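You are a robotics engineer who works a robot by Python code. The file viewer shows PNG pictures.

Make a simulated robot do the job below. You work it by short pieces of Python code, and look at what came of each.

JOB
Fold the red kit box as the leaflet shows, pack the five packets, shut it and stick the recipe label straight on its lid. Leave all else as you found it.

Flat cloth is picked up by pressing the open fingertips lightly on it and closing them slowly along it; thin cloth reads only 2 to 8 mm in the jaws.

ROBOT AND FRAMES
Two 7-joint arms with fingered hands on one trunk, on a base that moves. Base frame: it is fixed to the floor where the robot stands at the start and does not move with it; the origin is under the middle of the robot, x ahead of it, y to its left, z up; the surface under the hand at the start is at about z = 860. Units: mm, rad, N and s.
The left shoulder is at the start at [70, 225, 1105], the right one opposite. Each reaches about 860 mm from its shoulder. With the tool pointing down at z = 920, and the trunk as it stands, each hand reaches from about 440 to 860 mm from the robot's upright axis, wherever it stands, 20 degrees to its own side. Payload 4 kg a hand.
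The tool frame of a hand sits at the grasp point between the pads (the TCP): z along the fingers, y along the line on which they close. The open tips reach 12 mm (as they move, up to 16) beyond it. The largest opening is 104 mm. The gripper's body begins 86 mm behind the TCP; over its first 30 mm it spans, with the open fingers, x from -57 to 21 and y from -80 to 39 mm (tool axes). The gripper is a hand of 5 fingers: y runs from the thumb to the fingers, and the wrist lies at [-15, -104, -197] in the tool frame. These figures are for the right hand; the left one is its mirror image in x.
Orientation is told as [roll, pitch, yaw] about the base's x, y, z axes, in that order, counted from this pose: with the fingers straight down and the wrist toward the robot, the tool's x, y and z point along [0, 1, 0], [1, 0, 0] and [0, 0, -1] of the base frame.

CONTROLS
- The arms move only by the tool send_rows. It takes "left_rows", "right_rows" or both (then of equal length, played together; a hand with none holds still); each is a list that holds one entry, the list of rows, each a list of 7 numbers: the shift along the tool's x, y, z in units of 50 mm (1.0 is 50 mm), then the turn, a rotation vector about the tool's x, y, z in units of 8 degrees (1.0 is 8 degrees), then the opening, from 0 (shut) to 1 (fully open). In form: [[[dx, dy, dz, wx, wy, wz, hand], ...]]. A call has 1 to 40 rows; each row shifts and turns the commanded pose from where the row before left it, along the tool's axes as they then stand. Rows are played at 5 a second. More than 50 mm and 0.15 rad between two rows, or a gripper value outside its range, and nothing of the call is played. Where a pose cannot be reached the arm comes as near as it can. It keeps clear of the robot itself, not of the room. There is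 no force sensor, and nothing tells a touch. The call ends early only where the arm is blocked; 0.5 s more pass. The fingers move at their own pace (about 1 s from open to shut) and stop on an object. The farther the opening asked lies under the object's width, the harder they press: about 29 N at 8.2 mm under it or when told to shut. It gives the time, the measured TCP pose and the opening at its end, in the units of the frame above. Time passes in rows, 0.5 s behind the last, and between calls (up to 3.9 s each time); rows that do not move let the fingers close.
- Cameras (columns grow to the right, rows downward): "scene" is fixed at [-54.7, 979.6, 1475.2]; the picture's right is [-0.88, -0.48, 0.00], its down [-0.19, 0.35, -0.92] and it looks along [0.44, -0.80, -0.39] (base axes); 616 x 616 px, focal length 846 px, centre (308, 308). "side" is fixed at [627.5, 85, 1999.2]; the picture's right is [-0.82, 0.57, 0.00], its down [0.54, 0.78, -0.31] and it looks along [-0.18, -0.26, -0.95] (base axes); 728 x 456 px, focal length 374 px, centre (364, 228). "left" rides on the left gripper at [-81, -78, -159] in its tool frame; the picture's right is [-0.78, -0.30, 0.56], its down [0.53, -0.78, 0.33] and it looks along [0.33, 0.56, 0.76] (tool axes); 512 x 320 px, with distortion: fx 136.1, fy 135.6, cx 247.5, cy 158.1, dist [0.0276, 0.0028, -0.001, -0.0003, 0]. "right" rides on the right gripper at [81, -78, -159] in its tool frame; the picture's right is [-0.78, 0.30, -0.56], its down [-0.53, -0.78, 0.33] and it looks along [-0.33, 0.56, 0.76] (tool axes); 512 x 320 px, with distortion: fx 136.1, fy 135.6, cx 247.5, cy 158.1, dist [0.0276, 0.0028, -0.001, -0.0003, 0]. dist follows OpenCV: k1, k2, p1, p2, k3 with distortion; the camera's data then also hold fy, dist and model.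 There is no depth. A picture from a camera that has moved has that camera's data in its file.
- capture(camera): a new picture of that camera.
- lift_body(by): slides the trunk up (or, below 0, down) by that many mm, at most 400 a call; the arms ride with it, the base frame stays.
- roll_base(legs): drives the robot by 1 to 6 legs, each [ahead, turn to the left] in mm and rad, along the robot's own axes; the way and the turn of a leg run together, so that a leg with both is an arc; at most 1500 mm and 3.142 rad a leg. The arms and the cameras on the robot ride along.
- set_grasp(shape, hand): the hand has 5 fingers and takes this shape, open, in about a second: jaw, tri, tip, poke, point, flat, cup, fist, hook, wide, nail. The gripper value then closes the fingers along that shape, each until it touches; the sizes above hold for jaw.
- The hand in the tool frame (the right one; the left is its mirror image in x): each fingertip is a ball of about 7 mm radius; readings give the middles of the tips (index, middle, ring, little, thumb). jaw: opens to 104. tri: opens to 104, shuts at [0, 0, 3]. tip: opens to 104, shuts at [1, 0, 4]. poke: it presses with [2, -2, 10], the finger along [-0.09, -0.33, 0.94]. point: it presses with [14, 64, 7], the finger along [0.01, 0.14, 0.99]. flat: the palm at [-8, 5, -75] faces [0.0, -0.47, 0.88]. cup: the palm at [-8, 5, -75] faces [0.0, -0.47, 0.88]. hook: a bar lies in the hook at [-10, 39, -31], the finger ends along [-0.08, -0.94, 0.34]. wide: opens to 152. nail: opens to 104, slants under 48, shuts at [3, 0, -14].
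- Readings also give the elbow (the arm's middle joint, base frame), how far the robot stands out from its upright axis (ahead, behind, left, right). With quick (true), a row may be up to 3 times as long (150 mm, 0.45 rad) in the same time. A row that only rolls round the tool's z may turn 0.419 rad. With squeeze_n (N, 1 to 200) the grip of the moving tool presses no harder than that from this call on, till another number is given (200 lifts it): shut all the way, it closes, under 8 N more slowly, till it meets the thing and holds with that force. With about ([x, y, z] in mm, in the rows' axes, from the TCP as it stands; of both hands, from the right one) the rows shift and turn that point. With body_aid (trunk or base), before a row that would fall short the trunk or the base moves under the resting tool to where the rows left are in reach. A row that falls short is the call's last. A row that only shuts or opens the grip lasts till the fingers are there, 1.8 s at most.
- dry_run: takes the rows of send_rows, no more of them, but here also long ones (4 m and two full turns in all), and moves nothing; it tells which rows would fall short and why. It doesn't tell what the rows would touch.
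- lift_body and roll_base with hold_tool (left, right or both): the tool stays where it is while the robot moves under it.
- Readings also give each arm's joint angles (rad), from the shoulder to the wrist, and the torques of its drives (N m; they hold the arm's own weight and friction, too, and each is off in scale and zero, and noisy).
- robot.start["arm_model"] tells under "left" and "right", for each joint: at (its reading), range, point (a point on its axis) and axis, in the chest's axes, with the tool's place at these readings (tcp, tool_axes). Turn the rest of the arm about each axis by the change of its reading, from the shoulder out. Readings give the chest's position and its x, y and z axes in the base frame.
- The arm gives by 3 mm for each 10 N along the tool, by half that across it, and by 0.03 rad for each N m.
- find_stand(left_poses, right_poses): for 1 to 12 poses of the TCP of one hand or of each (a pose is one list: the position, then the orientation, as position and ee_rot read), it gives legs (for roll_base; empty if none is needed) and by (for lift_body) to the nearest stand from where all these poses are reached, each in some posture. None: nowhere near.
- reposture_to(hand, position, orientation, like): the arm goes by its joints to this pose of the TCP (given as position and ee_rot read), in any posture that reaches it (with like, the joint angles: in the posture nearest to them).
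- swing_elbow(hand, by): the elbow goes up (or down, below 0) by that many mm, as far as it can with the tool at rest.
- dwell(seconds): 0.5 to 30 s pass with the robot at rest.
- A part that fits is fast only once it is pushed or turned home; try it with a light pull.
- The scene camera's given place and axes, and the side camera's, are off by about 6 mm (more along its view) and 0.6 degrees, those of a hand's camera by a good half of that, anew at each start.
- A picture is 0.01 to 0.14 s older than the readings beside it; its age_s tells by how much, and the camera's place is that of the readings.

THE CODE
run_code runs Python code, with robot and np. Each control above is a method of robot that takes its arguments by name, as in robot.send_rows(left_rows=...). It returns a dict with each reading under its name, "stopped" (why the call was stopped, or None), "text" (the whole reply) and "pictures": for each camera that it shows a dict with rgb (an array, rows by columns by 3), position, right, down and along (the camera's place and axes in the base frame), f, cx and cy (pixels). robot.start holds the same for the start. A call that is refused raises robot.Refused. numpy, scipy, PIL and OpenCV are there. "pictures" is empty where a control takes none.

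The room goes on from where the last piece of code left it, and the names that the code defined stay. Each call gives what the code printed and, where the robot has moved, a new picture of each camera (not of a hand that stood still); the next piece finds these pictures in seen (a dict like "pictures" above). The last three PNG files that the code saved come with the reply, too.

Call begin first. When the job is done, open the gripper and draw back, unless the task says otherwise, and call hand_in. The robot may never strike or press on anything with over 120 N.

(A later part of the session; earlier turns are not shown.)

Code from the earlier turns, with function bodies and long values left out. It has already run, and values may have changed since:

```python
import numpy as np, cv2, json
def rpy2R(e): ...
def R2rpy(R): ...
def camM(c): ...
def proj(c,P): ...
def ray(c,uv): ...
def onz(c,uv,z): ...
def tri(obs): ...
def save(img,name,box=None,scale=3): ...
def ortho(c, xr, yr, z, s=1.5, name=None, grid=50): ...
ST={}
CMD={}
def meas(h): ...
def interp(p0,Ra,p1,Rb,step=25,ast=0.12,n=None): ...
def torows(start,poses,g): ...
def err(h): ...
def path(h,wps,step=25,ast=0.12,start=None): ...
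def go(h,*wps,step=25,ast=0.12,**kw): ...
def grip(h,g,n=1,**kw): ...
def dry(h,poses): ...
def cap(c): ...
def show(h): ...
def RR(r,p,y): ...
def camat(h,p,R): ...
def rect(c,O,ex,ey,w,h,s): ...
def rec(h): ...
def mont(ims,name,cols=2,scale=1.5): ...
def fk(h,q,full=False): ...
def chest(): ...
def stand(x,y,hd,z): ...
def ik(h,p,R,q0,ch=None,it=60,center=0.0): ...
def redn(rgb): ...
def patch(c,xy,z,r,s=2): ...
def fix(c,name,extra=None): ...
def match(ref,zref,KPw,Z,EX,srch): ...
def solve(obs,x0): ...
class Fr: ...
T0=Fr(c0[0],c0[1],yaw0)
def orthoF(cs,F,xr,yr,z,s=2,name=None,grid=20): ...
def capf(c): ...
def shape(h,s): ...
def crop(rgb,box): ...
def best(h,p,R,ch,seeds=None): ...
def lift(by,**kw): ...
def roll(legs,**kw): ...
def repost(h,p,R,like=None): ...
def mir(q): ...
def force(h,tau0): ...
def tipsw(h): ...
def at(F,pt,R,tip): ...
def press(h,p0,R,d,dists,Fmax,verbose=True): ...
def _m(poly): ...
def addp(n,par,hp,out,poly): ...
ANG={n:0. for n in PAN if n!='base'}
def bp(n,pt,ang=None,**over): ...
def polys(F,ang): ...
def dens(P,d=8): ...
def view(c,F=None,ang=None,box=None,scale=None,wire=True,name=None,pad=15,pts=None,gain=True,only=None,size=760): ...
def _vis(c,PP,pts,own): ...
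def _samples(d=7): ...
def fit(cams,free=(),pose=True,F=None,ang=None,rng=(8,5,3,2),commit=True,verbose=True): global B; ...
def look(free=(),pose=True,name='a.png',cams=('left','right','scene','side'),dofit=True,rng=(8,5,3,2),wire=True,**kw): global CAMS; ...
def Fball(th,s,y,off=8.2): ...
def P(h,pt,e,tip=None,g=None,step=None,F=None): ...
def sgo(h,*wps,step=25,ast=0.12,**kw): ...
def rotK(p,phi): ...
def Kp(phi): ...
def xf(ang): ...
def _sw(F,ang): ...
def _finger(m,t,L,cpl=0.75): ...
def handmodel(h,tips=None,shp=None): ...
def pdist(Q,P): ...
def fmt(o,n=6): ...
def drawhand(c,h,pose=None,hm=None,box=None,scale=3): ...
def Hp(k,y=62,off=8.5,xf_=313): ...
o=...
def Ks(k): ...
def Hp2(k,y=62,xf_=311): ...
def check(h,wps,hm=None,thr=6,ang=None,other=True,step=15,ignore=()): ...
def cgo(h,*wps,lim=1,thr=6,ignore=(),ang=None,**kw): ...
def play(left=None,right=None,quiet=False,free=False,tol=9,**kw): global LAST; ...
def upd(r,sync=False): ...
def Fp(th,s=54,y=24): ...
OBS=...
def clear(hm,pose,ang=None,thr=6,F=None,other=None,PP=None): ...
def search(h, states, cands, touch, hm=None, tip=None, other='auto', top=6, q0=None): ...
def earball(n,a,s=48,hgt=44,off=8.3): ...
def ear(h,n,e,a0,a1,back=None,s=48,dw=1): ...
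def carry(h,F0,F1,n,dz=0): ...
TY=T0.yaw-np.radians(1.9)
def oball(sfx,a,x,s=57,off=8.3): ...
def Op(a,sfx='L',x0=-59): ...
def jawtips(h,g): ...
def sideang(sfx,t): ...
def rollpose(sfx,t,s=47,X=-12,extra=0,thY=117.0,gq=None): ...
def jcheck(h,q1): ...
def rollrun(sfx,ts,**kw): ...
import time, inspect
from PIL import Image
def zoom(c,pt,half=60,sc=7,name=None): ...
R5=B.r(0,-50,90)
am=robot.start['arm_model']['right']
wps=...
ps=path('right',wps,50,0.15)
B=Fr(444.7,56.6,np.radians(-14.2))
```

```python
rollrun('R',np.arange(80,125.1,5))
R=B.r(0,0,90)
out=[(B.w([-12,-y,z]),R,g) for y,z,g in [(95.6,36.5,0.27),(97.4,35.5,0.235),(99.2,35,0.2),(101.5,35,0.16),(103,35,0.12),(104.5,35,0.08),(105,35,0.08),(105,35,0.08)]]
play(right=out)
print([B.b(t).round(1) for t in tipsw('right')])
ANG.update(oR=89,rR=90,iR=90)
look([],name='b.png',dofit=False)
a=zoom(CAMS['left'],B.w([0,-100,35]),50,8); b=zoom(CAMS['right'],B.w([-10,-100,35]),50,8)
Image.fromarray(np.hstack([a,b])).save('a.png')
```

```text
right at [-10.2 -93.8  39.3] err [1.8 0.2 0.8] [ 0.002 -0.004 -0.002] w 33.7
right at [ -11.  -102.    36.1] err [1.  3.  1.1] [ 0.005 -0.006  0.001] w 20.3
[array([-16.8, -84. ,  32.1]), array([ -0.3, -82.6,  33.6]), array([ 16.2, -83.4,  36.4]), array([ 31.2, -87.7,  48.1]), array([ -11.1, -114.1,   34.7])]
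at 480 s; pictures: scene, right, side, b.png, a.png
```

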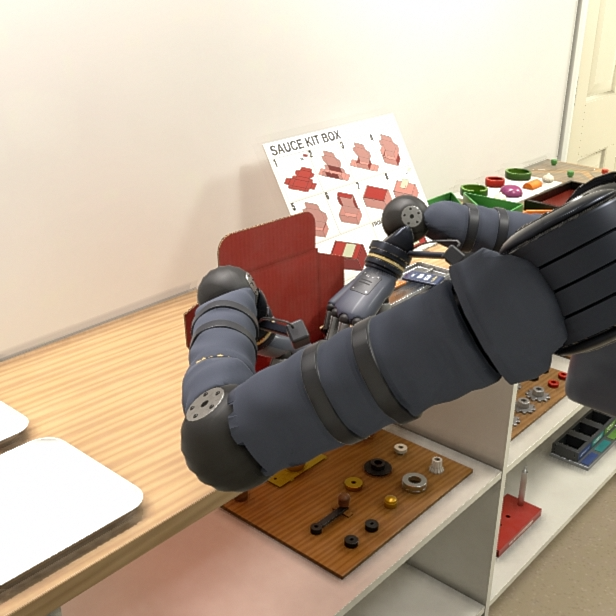

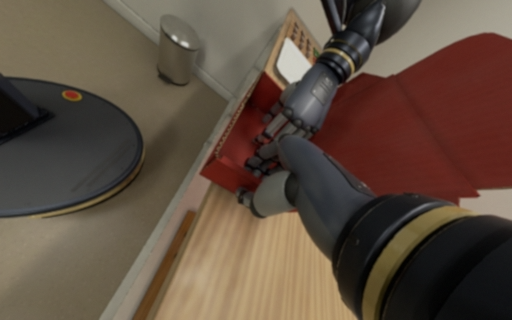

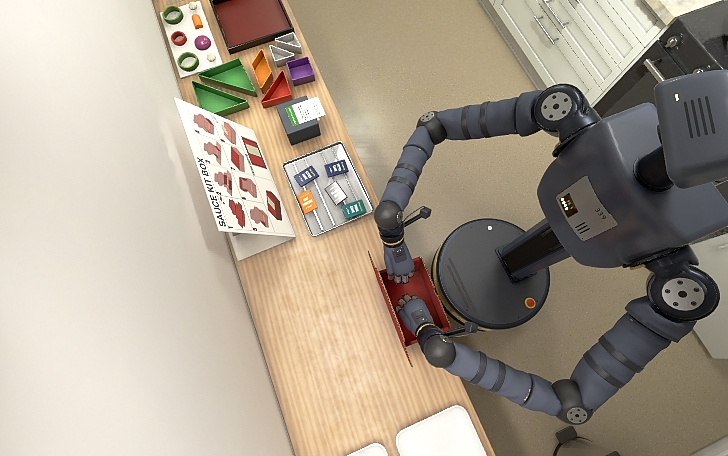

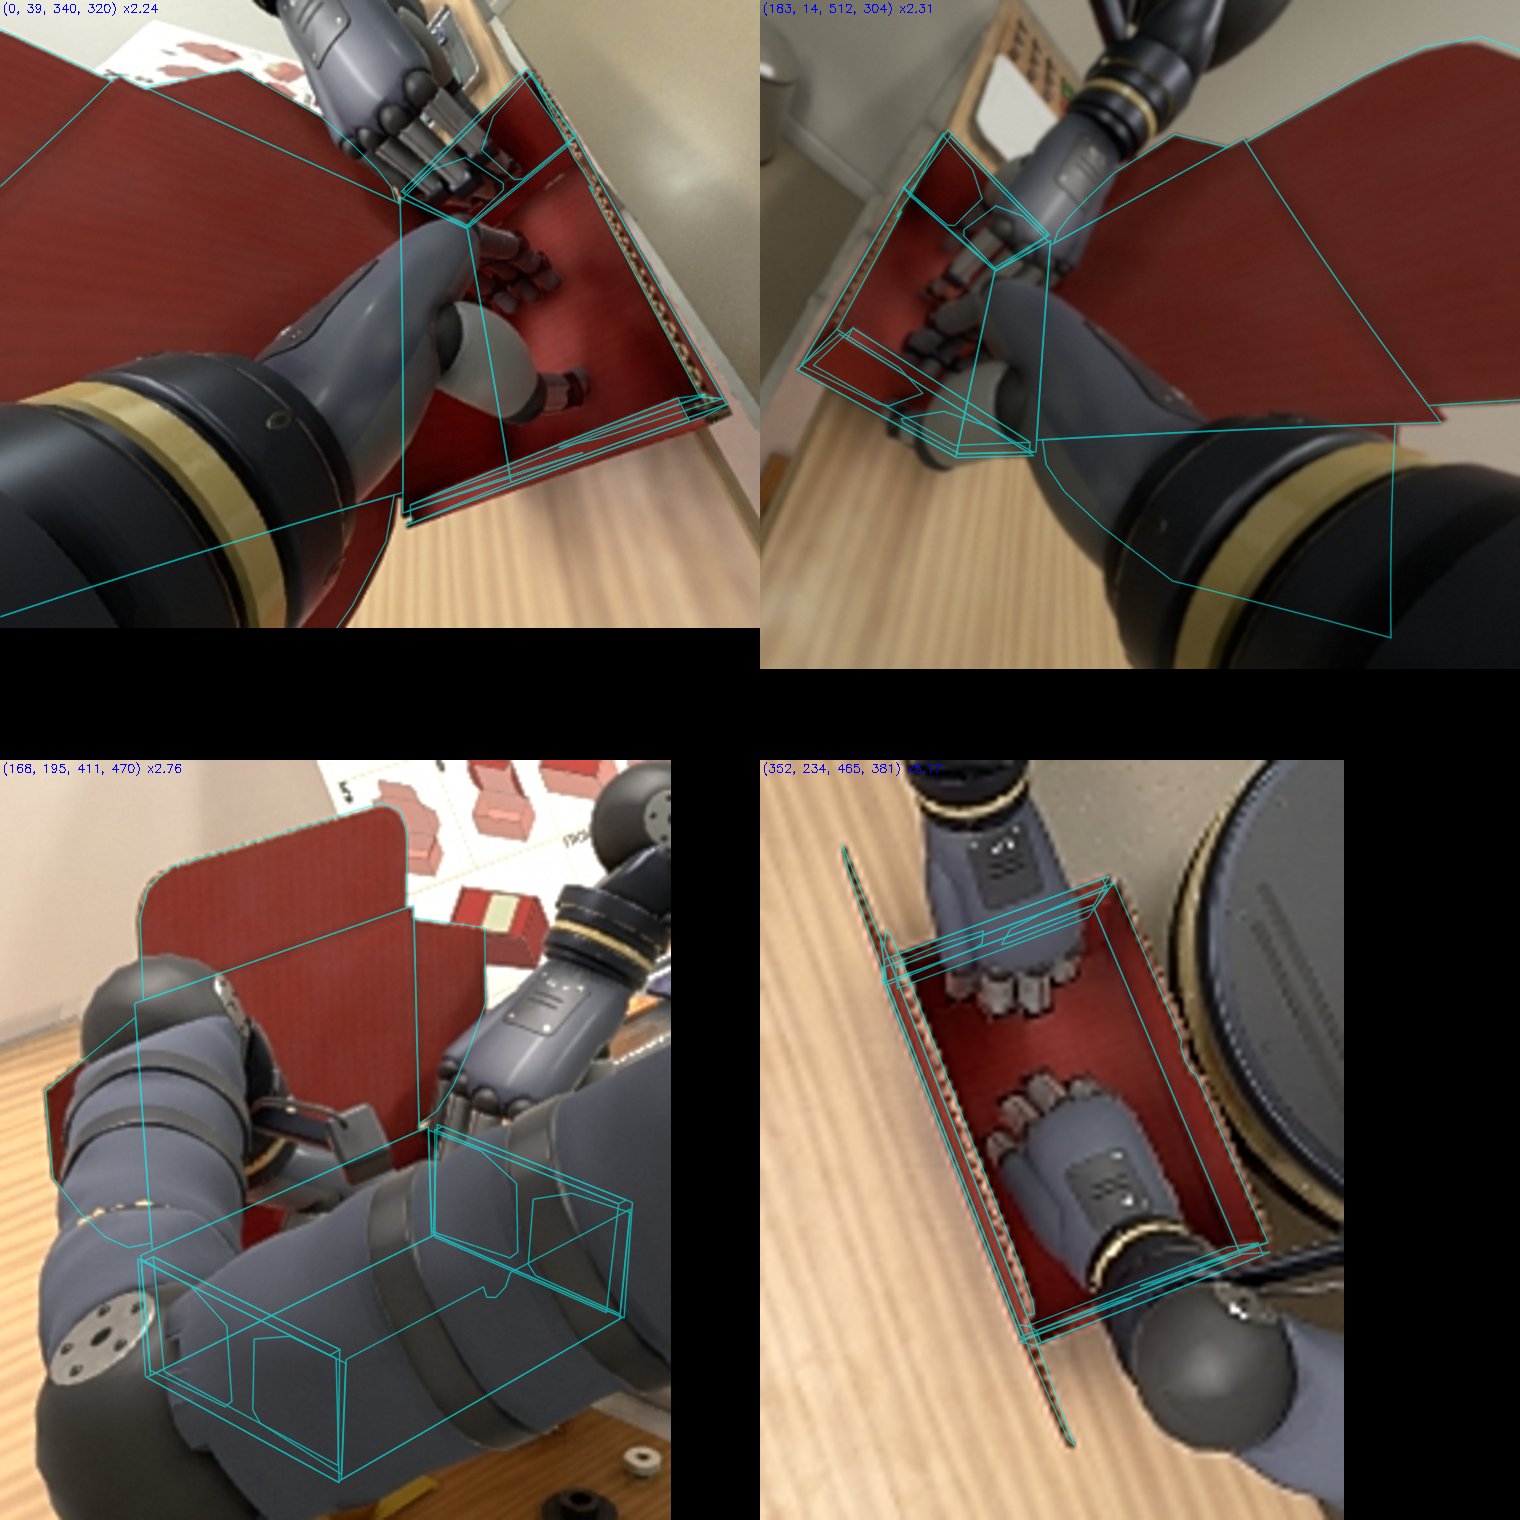

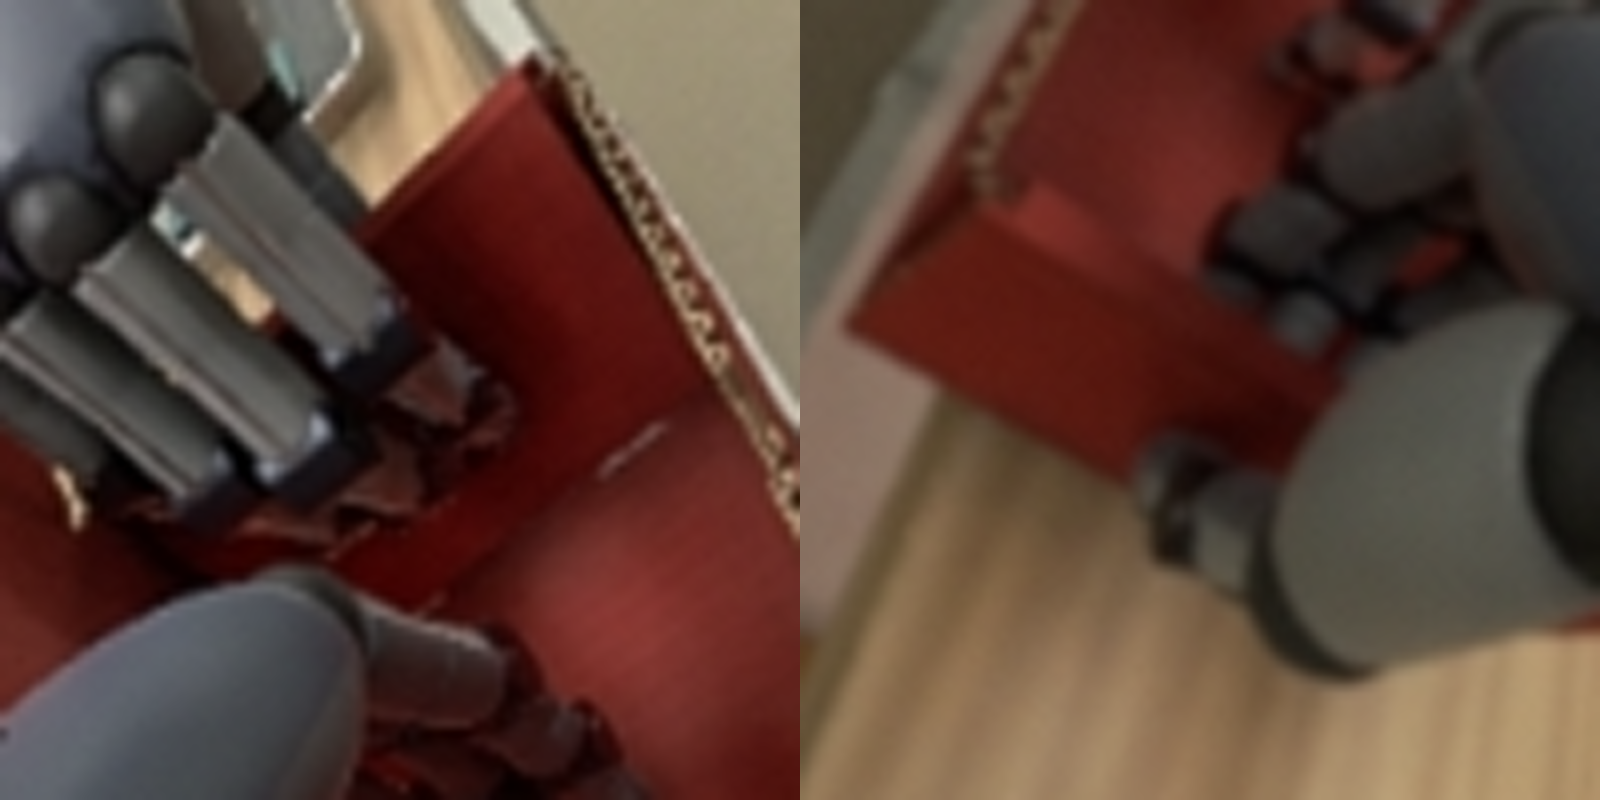

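```python
R=B.r(0,0,90)
play(right=[(B.w([-12,-105,37]),R,0.03),(B.w([-12,-106,38]),R,0.0),(B.w([-12,-106,38]),R,0.0),(B.w([-12,-106,38]),R,0.0)])
print([B.b(t).round(1) for t in tipsw('right')])
look([],name='b.png',dofit=False)
a=zoom(CAMS['left'],B.w([0,-100,35]),50,8); b=zoom(CAMS['right'],B.w([-10,-100,35]),50,8)
Image.fromarray(np.hstack([a,b])).save('a.png')
```

```text
right at [ -11.7 -104.6   36.1] err [ 0.4  1.4 -1.9] [ 0.001 -0.004 -0.001] w 11.1
[array([-16.9, -93.9,  32.6]), array([ -1.2, -92.3,  34.2]), array([ 15.9, -92.2,  36.9]), array([ 32.3, -92.6,  48. ]), array([ -12.3, -112. ,   35.6])]
at 482 s; pictures: scene, right, side, b.png, a.png
```

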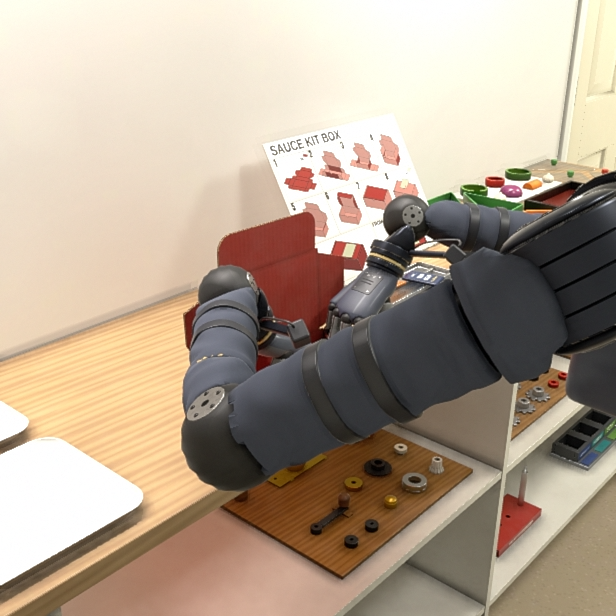

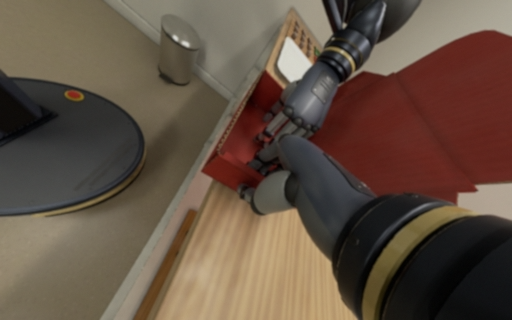

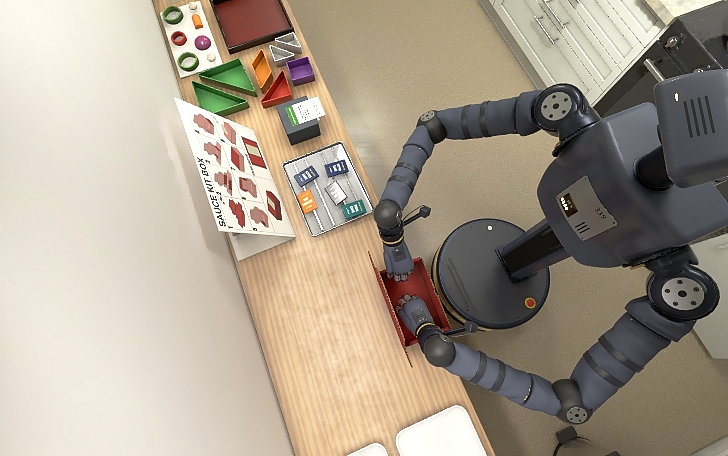

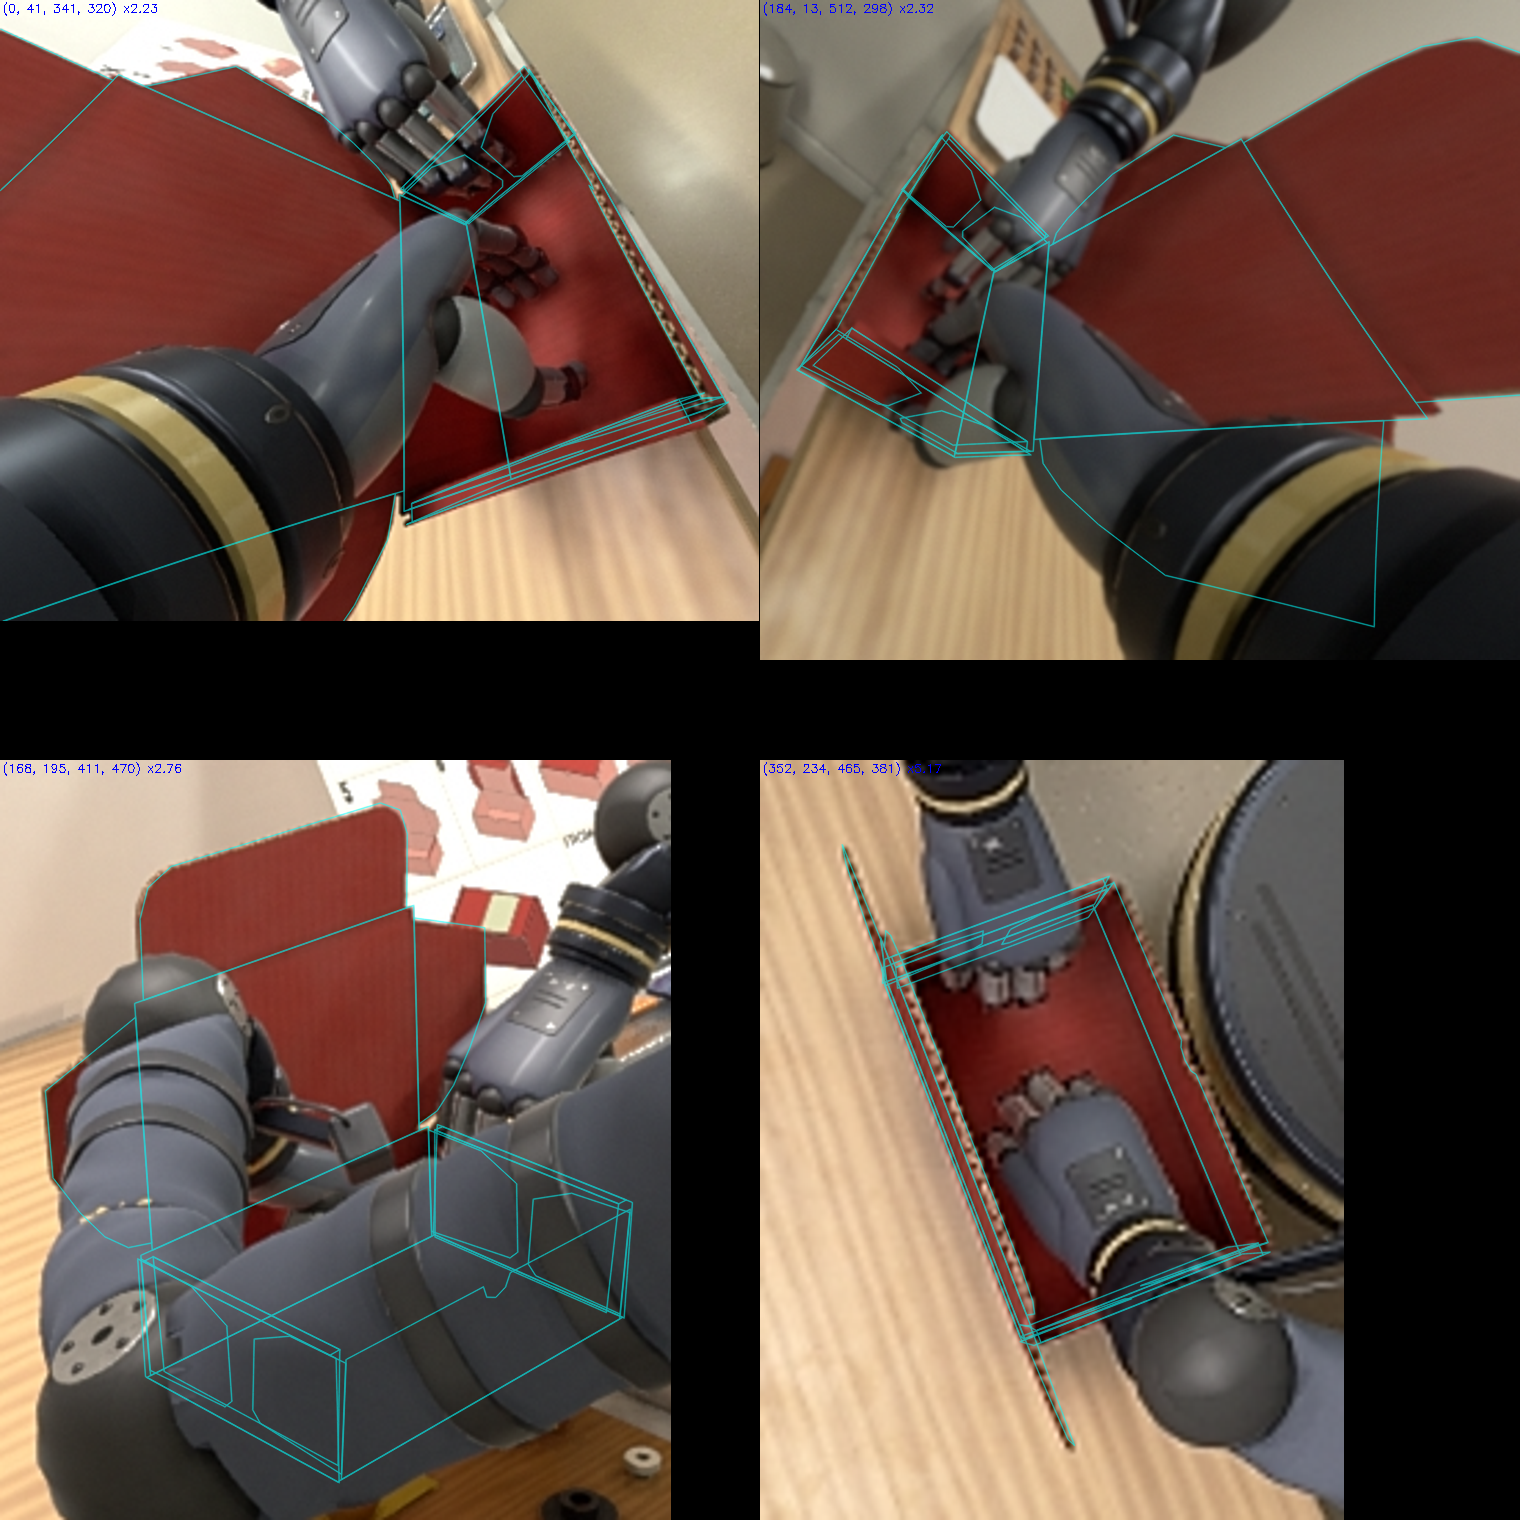

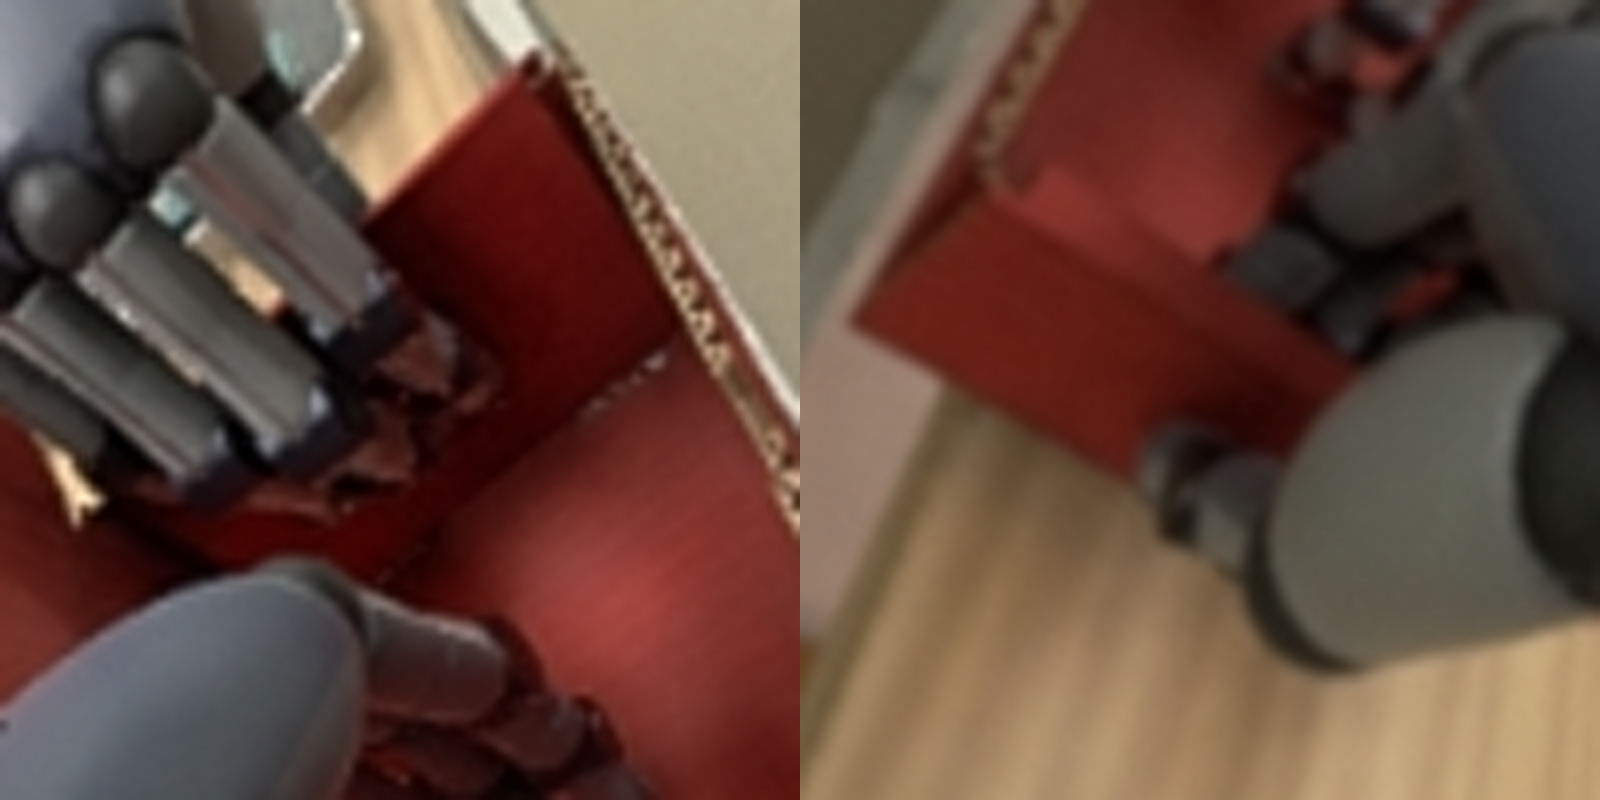

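```python
R=B.r(0,0,90)
play(right=[(B.w([-12,-105,36]),R,0.12),(B.w([-12,-104,36]),R,0.2),(B.w([-12,-102,38]),R,0.3),(B.w([-12,-100,42]),R,0.4),(B.w([-12,-100,42]),R,0.4)])
sgo('right',(B.w([-12,-105,90]),R,0.5),(B.w([-25,-130,120]),R,0.5),free=True)
look(['oR','oL','F','K'],name='b.png')
a=zoom(CAMS['left'],B.w([0,-100,35]),50,8); b=zoom(CAMS['right'],B.w([-10,0,35]),50,8)
Image.fromarray(np.hstack([a,b])).save('a.png')
```

```text
right at [ -12.5 -100.7   42.4] err [-0.6 -0.7  0.4] [ 0.001 -0.004 -0.003] w 39.9
right at [ -23.1 -129.6  118.8] err [ 1.9  0.5 -1.2] [ 0.003 -0.007 -0.003] w 51.0
fit Fr(445.2,56.3,-14.31deg) in T0 [-78.3 -38.8] inl 617 / 811 {'oR': (np.float64(90.9), 35, 40), 'oL': (np.float64(88.4), 14, 17), 'F': (np.float64(88.0), 140, 159), 'K': (np.float64(86.2), 38, 49)}
at 485 s; pictures: scene, right, side, b.png, a.png
```

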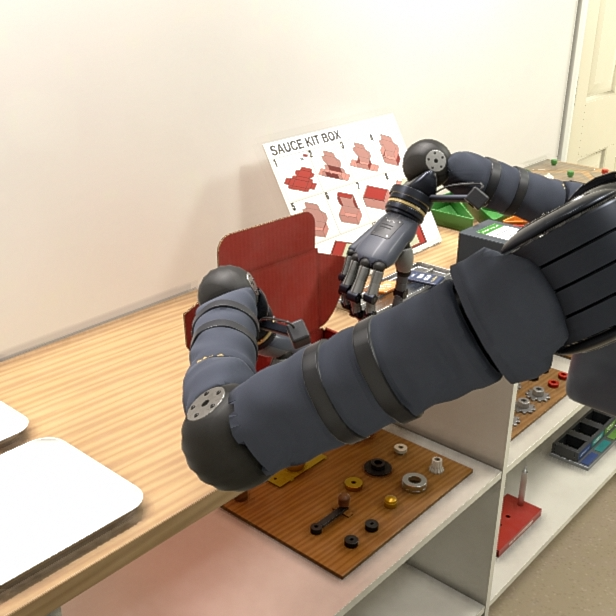

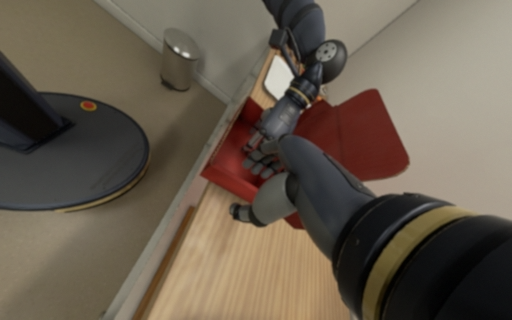

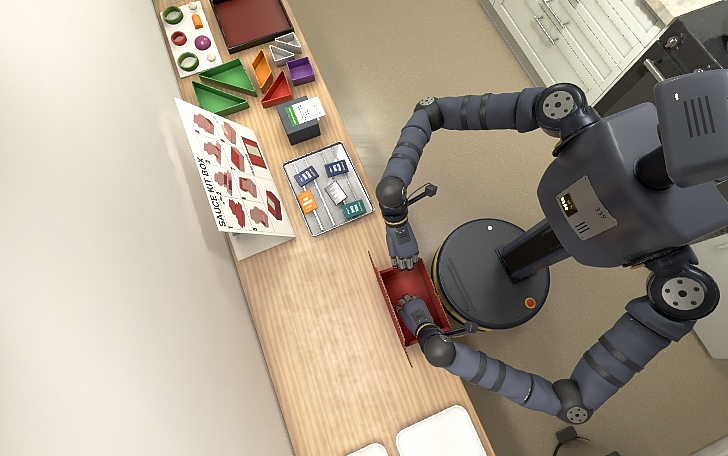

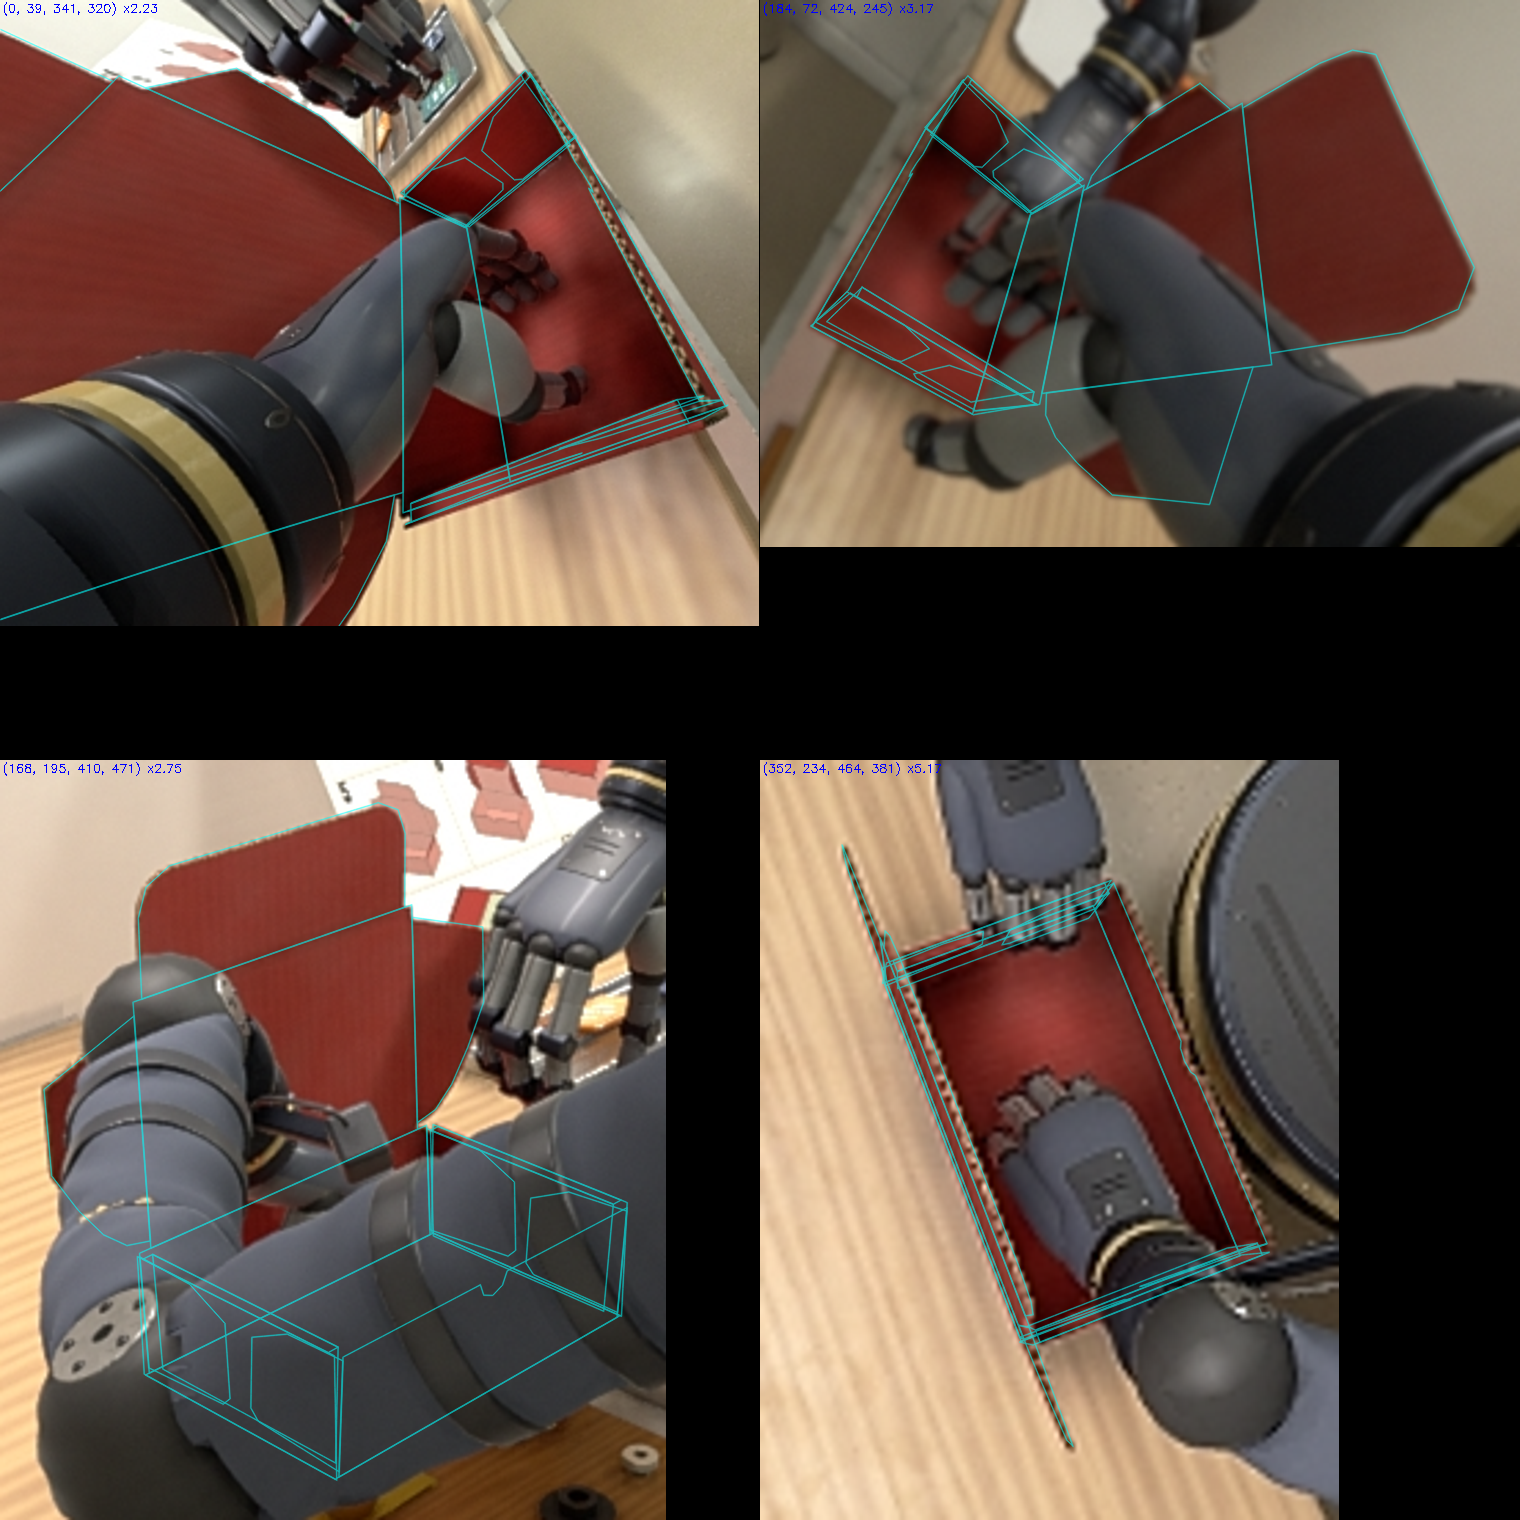

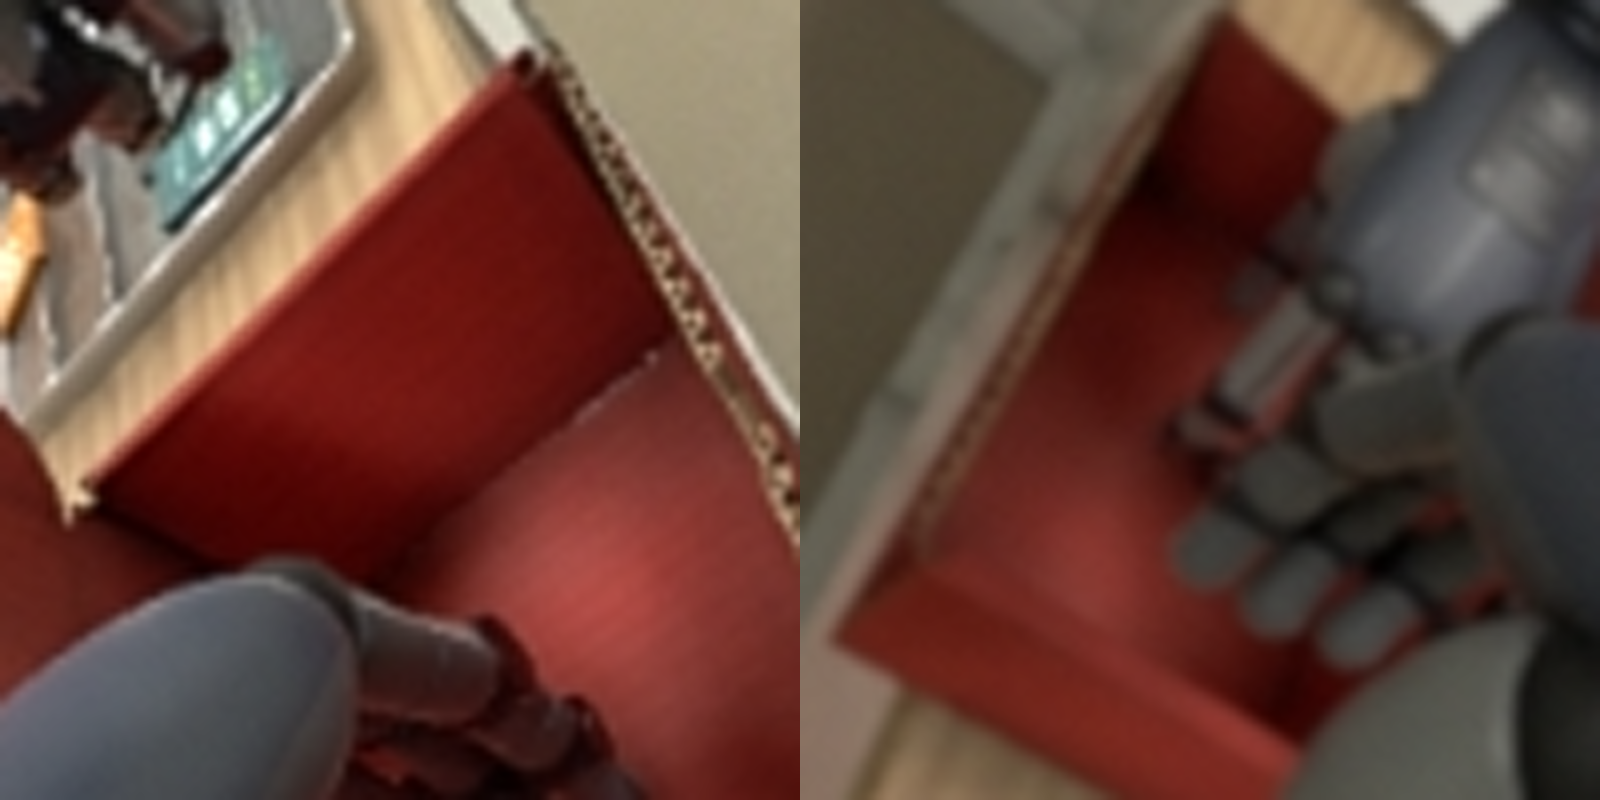

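```python
RL=B.r(0,2,-88)
sgo('left',(B.w([-2,40,20]),RL,0.5,6),(B.w([-6,45,95]),RL,0.5),(B.w([-15,104,100]),B.r(0,0,-90),0.4),free=True)
sgo('right',(B.w([-15,-104,100]),B.r(0,0,90),0.4),free=True)
look(['oR','oL','F','K','lid','tuck','wL','wR'],name='b.png')
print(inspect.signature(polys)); PP=polys()
print(type(PP))
try:
    for k in ('wL','lid','tuck','K','F','iL','oL'): print(k,np.round(PP[k],1).tolist())
except Exception as e: print(e, PP)
print({k:(v if not hasattr(v,'shape') else v.round(0)) for k,v in OBS.items()} if isinstance(OBS,dict) else OBS)
```

```text
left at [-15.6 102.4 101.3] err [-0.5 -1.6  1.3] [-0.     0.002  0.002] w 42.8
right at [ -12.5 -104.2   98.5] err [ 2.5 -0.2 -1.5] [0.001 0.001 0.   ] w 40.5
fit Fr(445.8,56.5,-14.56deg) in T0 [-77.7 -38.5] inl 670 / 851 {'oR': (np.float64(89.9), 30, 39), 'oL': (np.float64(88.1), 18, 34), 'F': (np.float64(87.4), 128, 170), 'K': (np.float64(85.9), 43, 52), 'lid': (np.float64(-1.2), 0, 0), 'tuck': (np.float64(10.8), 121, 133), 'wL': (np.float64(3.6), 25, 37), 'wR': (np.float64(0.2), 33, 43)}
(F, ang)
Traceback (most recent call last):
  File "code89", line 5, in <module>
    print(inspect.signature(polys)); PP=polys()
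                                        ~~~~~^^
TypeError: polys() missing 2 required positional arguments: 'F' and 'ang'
at 488 s; pictures: scene, right, left, side, b.png
```

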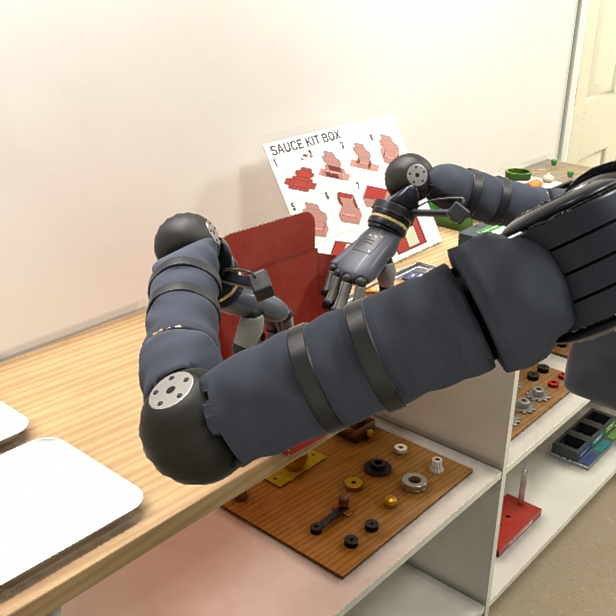

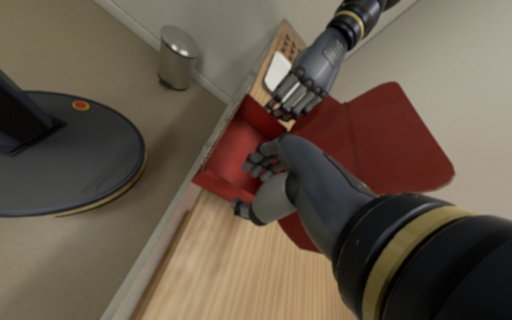

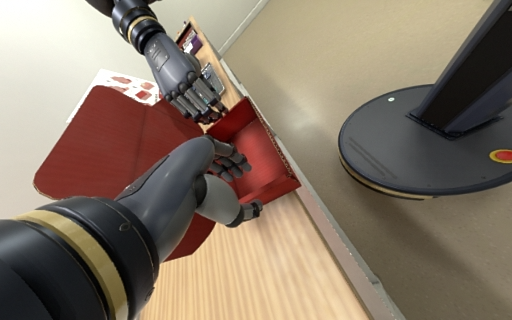

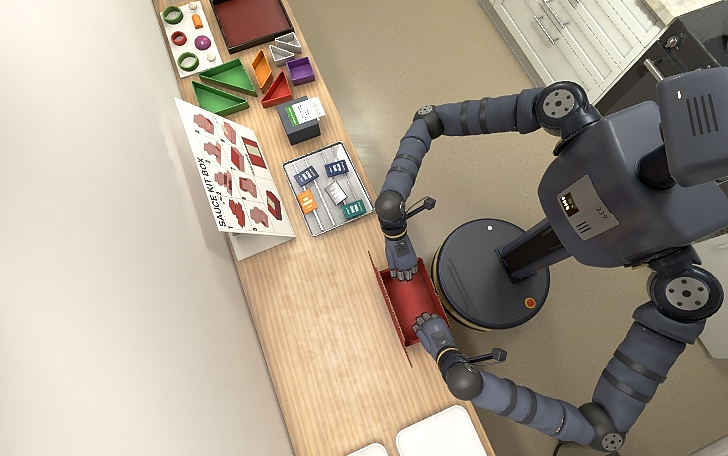

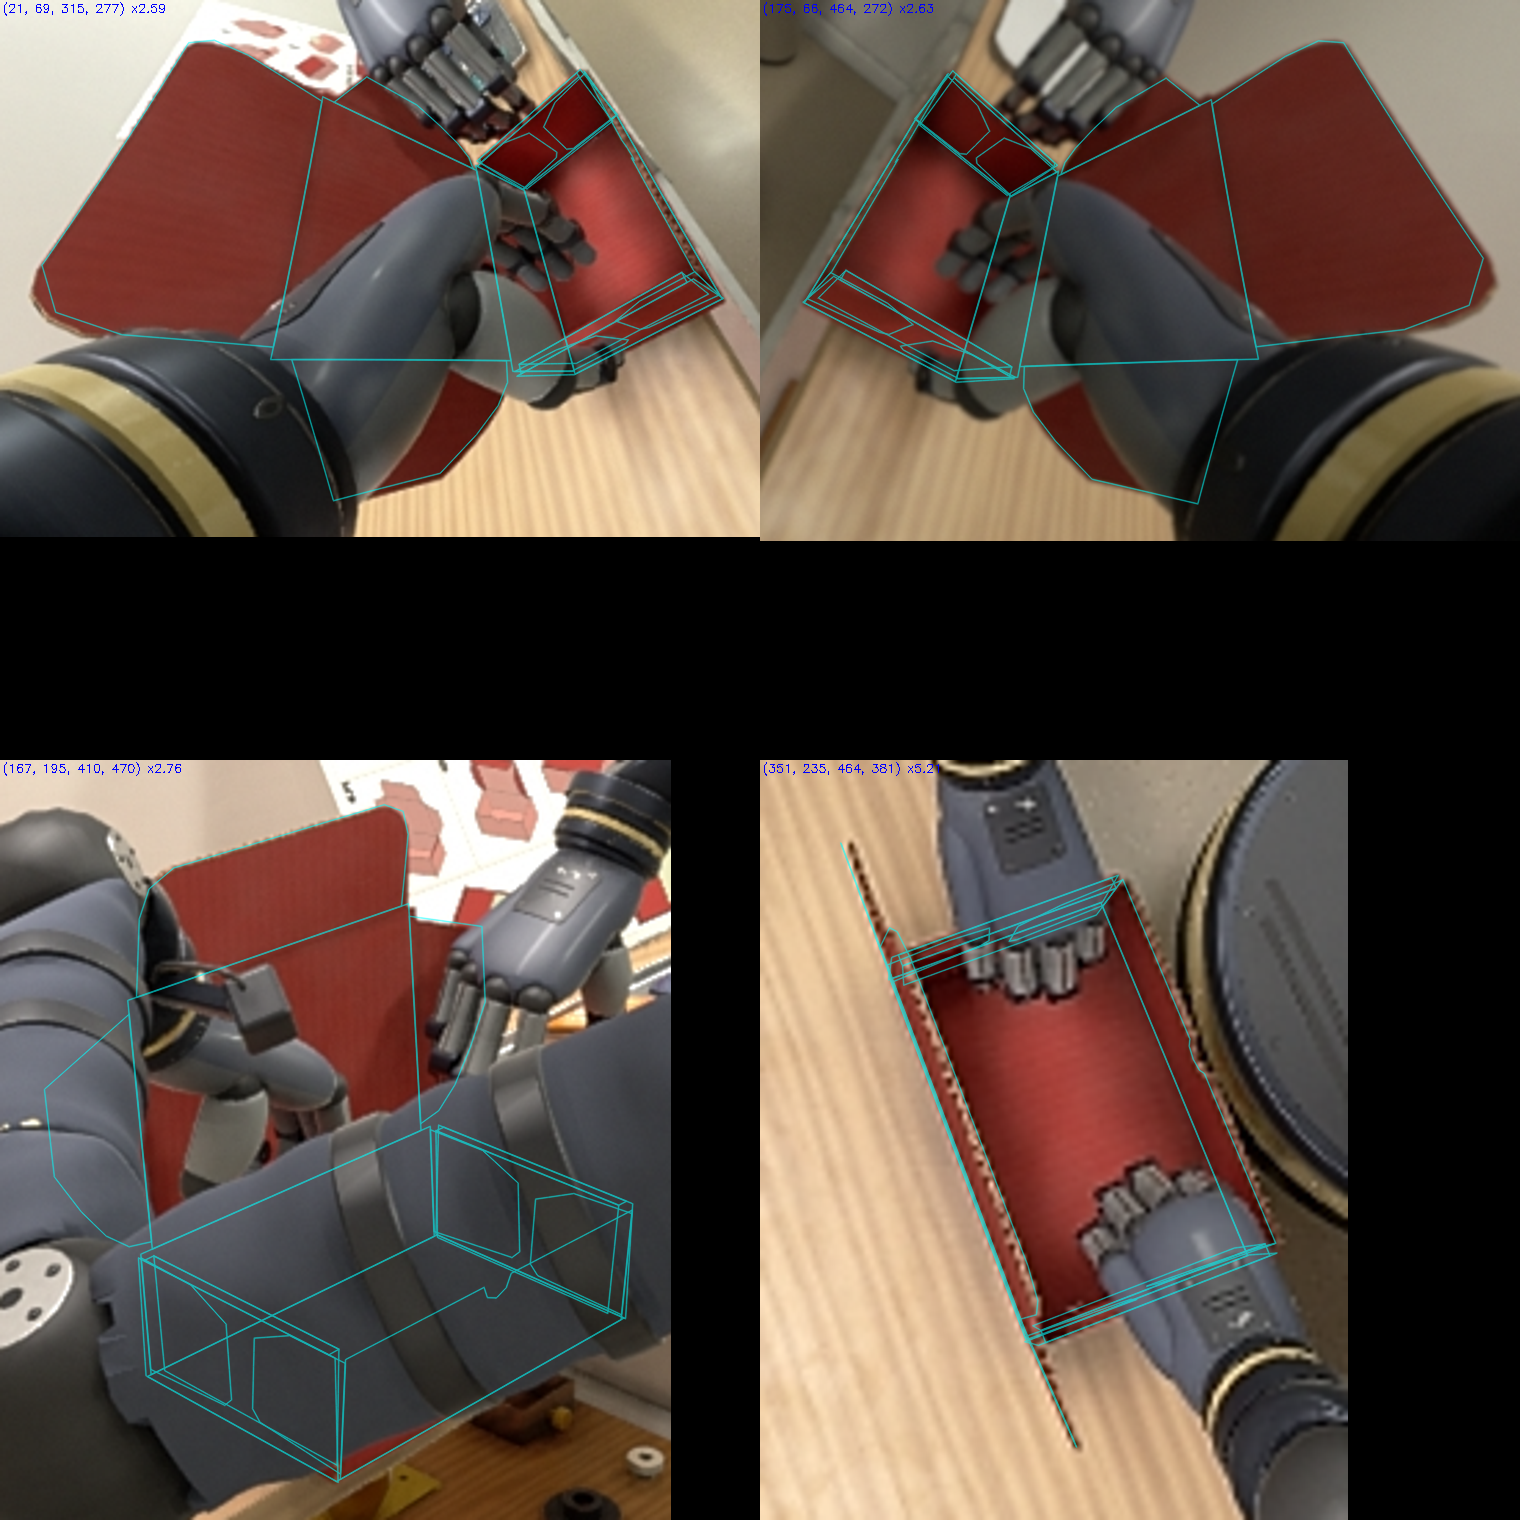

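```python
ANG.update(lid=0.6,tuck=2.4,wL=0,wR=0,K=86.2,F=87.8); B=Fr(445.2,56.4,np.radians(-14.35))
PP=polys(B,ANG)
print(type(PP))
RL=B.r(0,0,-90); RR_=B.r(0,0,90)
def both(lw,rw,n,**kw):
    # straight lines, n rows, both hands; lw,rw=(p,R,g)
    out={}
    for h,w in (('left',lw),('right',rw)):
        p0,R0=CMD[h]; rv=RR.from_matrix(R0.T@w[1]).as_rotvec()
        out[h]=[(p0+(w[0]-p0)*k/n,R0@RR.from_rotvec(rv*k/n).as_matrix(),w[2]) for k in range(1,n+1)]
    return play(**out,**kw)
both((B.w([-12,105,46]),RL,0.4),(B.w([-12,-105,46]),RR_,0.4),4)
both((B.w([-12,105,46]),RL,0.0),(B.w([-12,-105,46]),RR_,0.0),5,squeeze_n=10)
print([B.b(t).round(1) for t in tipsw('right')],[B.b(t).round(1) for t in tipsw('left')])
o=T0.w([18,-40,0]); B1=Fr(o[0],o[1],TY if abs(TY)<1 else np.radians(TY))
L_=carry('left',B,B1,12); R_=carry('right',B,B1,12)
print(dry('left',L_)[:25],dry('right',R_)[:25])
play(left=L_,right=R_)
B=B1
look([],name='b.png')
```

```text
<class 'dict'>
Traceback (most recent call last):
  File "code90", line 12, in <module>
    both((B.w([-12,105,46]),RL,0.4),(B.w([-12,-105,46]),RR_,0.4),4)
    ~~~~^^^^^^^^^^^^^^^^^^^^^^^^^^^^^^^^^^^^^^^^^^^^^^^^^^^^^^^^^^^
  File "code90", line 9, in both
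    p0,R0=CMD[h]; rv=RR.from_matrix(R0.T@w[1]).as_rotvec()
                     ^^^^^^^^^^^^^^
AttributeError: 'function' object has no attribute 'from_matrix'
at 488 s; pictures: none, as the robot has not moved
```

```python
from scipy.spatial.transform import Rotation as Rot
def both(lw,rw,n,**kw):
    out={}
    for h,w in (('left',lw),('right',rw)):
        p0,R0=CMD[h]; rv=Rot.from_matrix(R0.T@w[1]).as_rotvec()
        out[h]=[(p0+(w[0]-p0)*k/n,R0@Rot.from_rotvec(rv*k/n).as_matrix(),w[2]) for k in range(1,n+1)]
    return play(**out,**kw)
print(TY, T0.yaw)
both((B.w([-12,105,46]),RL,0.4),(B.w([-12,-105,46]),RR_,0.4),4)
both((B.w([-12,105,46]),RL,0.0),(B.w([-12,-105,46]),RR_,0.0),5,squeeze_n=10)
print([B.b(t).round(1) for t in tipsw('right')],[B.b(t).round(1) for t in tipsw('left')])
o=T0.w([18,-40,0]); B1=Fr(o[0],o[1],T0.yaw)
L_=carry('left',B,B1,12); R_=carry('right',B,B1,12)
print(dry('left',L_)[:25],dry('right',R_)[:25])
play(left=L_,right=R_)
B=B1
look([],name='b.png')
```

```text
-0.2072199955325888 -0.17405873974469654
left at [-12.2 107.   44.8] err [-0.2  2.  -1.2] [-0.     0.004  0.002] w 42.8
right at [ -11.5 -106.5   45.8] err [ 0.5 -1.5 -0.2] [ 0.001 -0.001  0.001] w 40.0
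left at [-12.8 106.1  43.1] err [-0.8  1.1 -2.9] [ 0.004  0.006 -0.003] w 6.9
right at [ -12.9 -105.5   46.8] err [-0.9 -0.5  0.8] [ 0.001 -0.002  0.008] w 2.9
[array([-19.2, -98.6,  42.6]), array([ -1.7, -97.6,  42.6]), array([ 15.6, -98.8,  46.7]), array([ 29.3, -99.7,  58.2]), array([ -12.7, -117.5,   44.3])] [array([-19.6,  93.8,  39.7]), array([-1.8, 93.1, 39.3]), array([14.7, 92.9, 43.8]), array([29.6, 94.4, 55. ]), array([-13.2, 113.8,  40.2])]
every row is in reach
lef every row is in reach
rig
left at [ 76.6 108.7  44.8] err [ 0.4 -1.1 -1.2] [ 0.001 -0.001 -0.005] w 6.5
right at [  90.9 -100.4   48.8] err [-1.2 -0.8  2.8] [ 0.003 -0.     0.002] w 1.7
fit Fr(539.8,33.9,-10.29deg) in T0 [ 18.8 -44.5] inl 640 / 789 {}
at 496 s; pictures: scene, right, left, side, b.png
```

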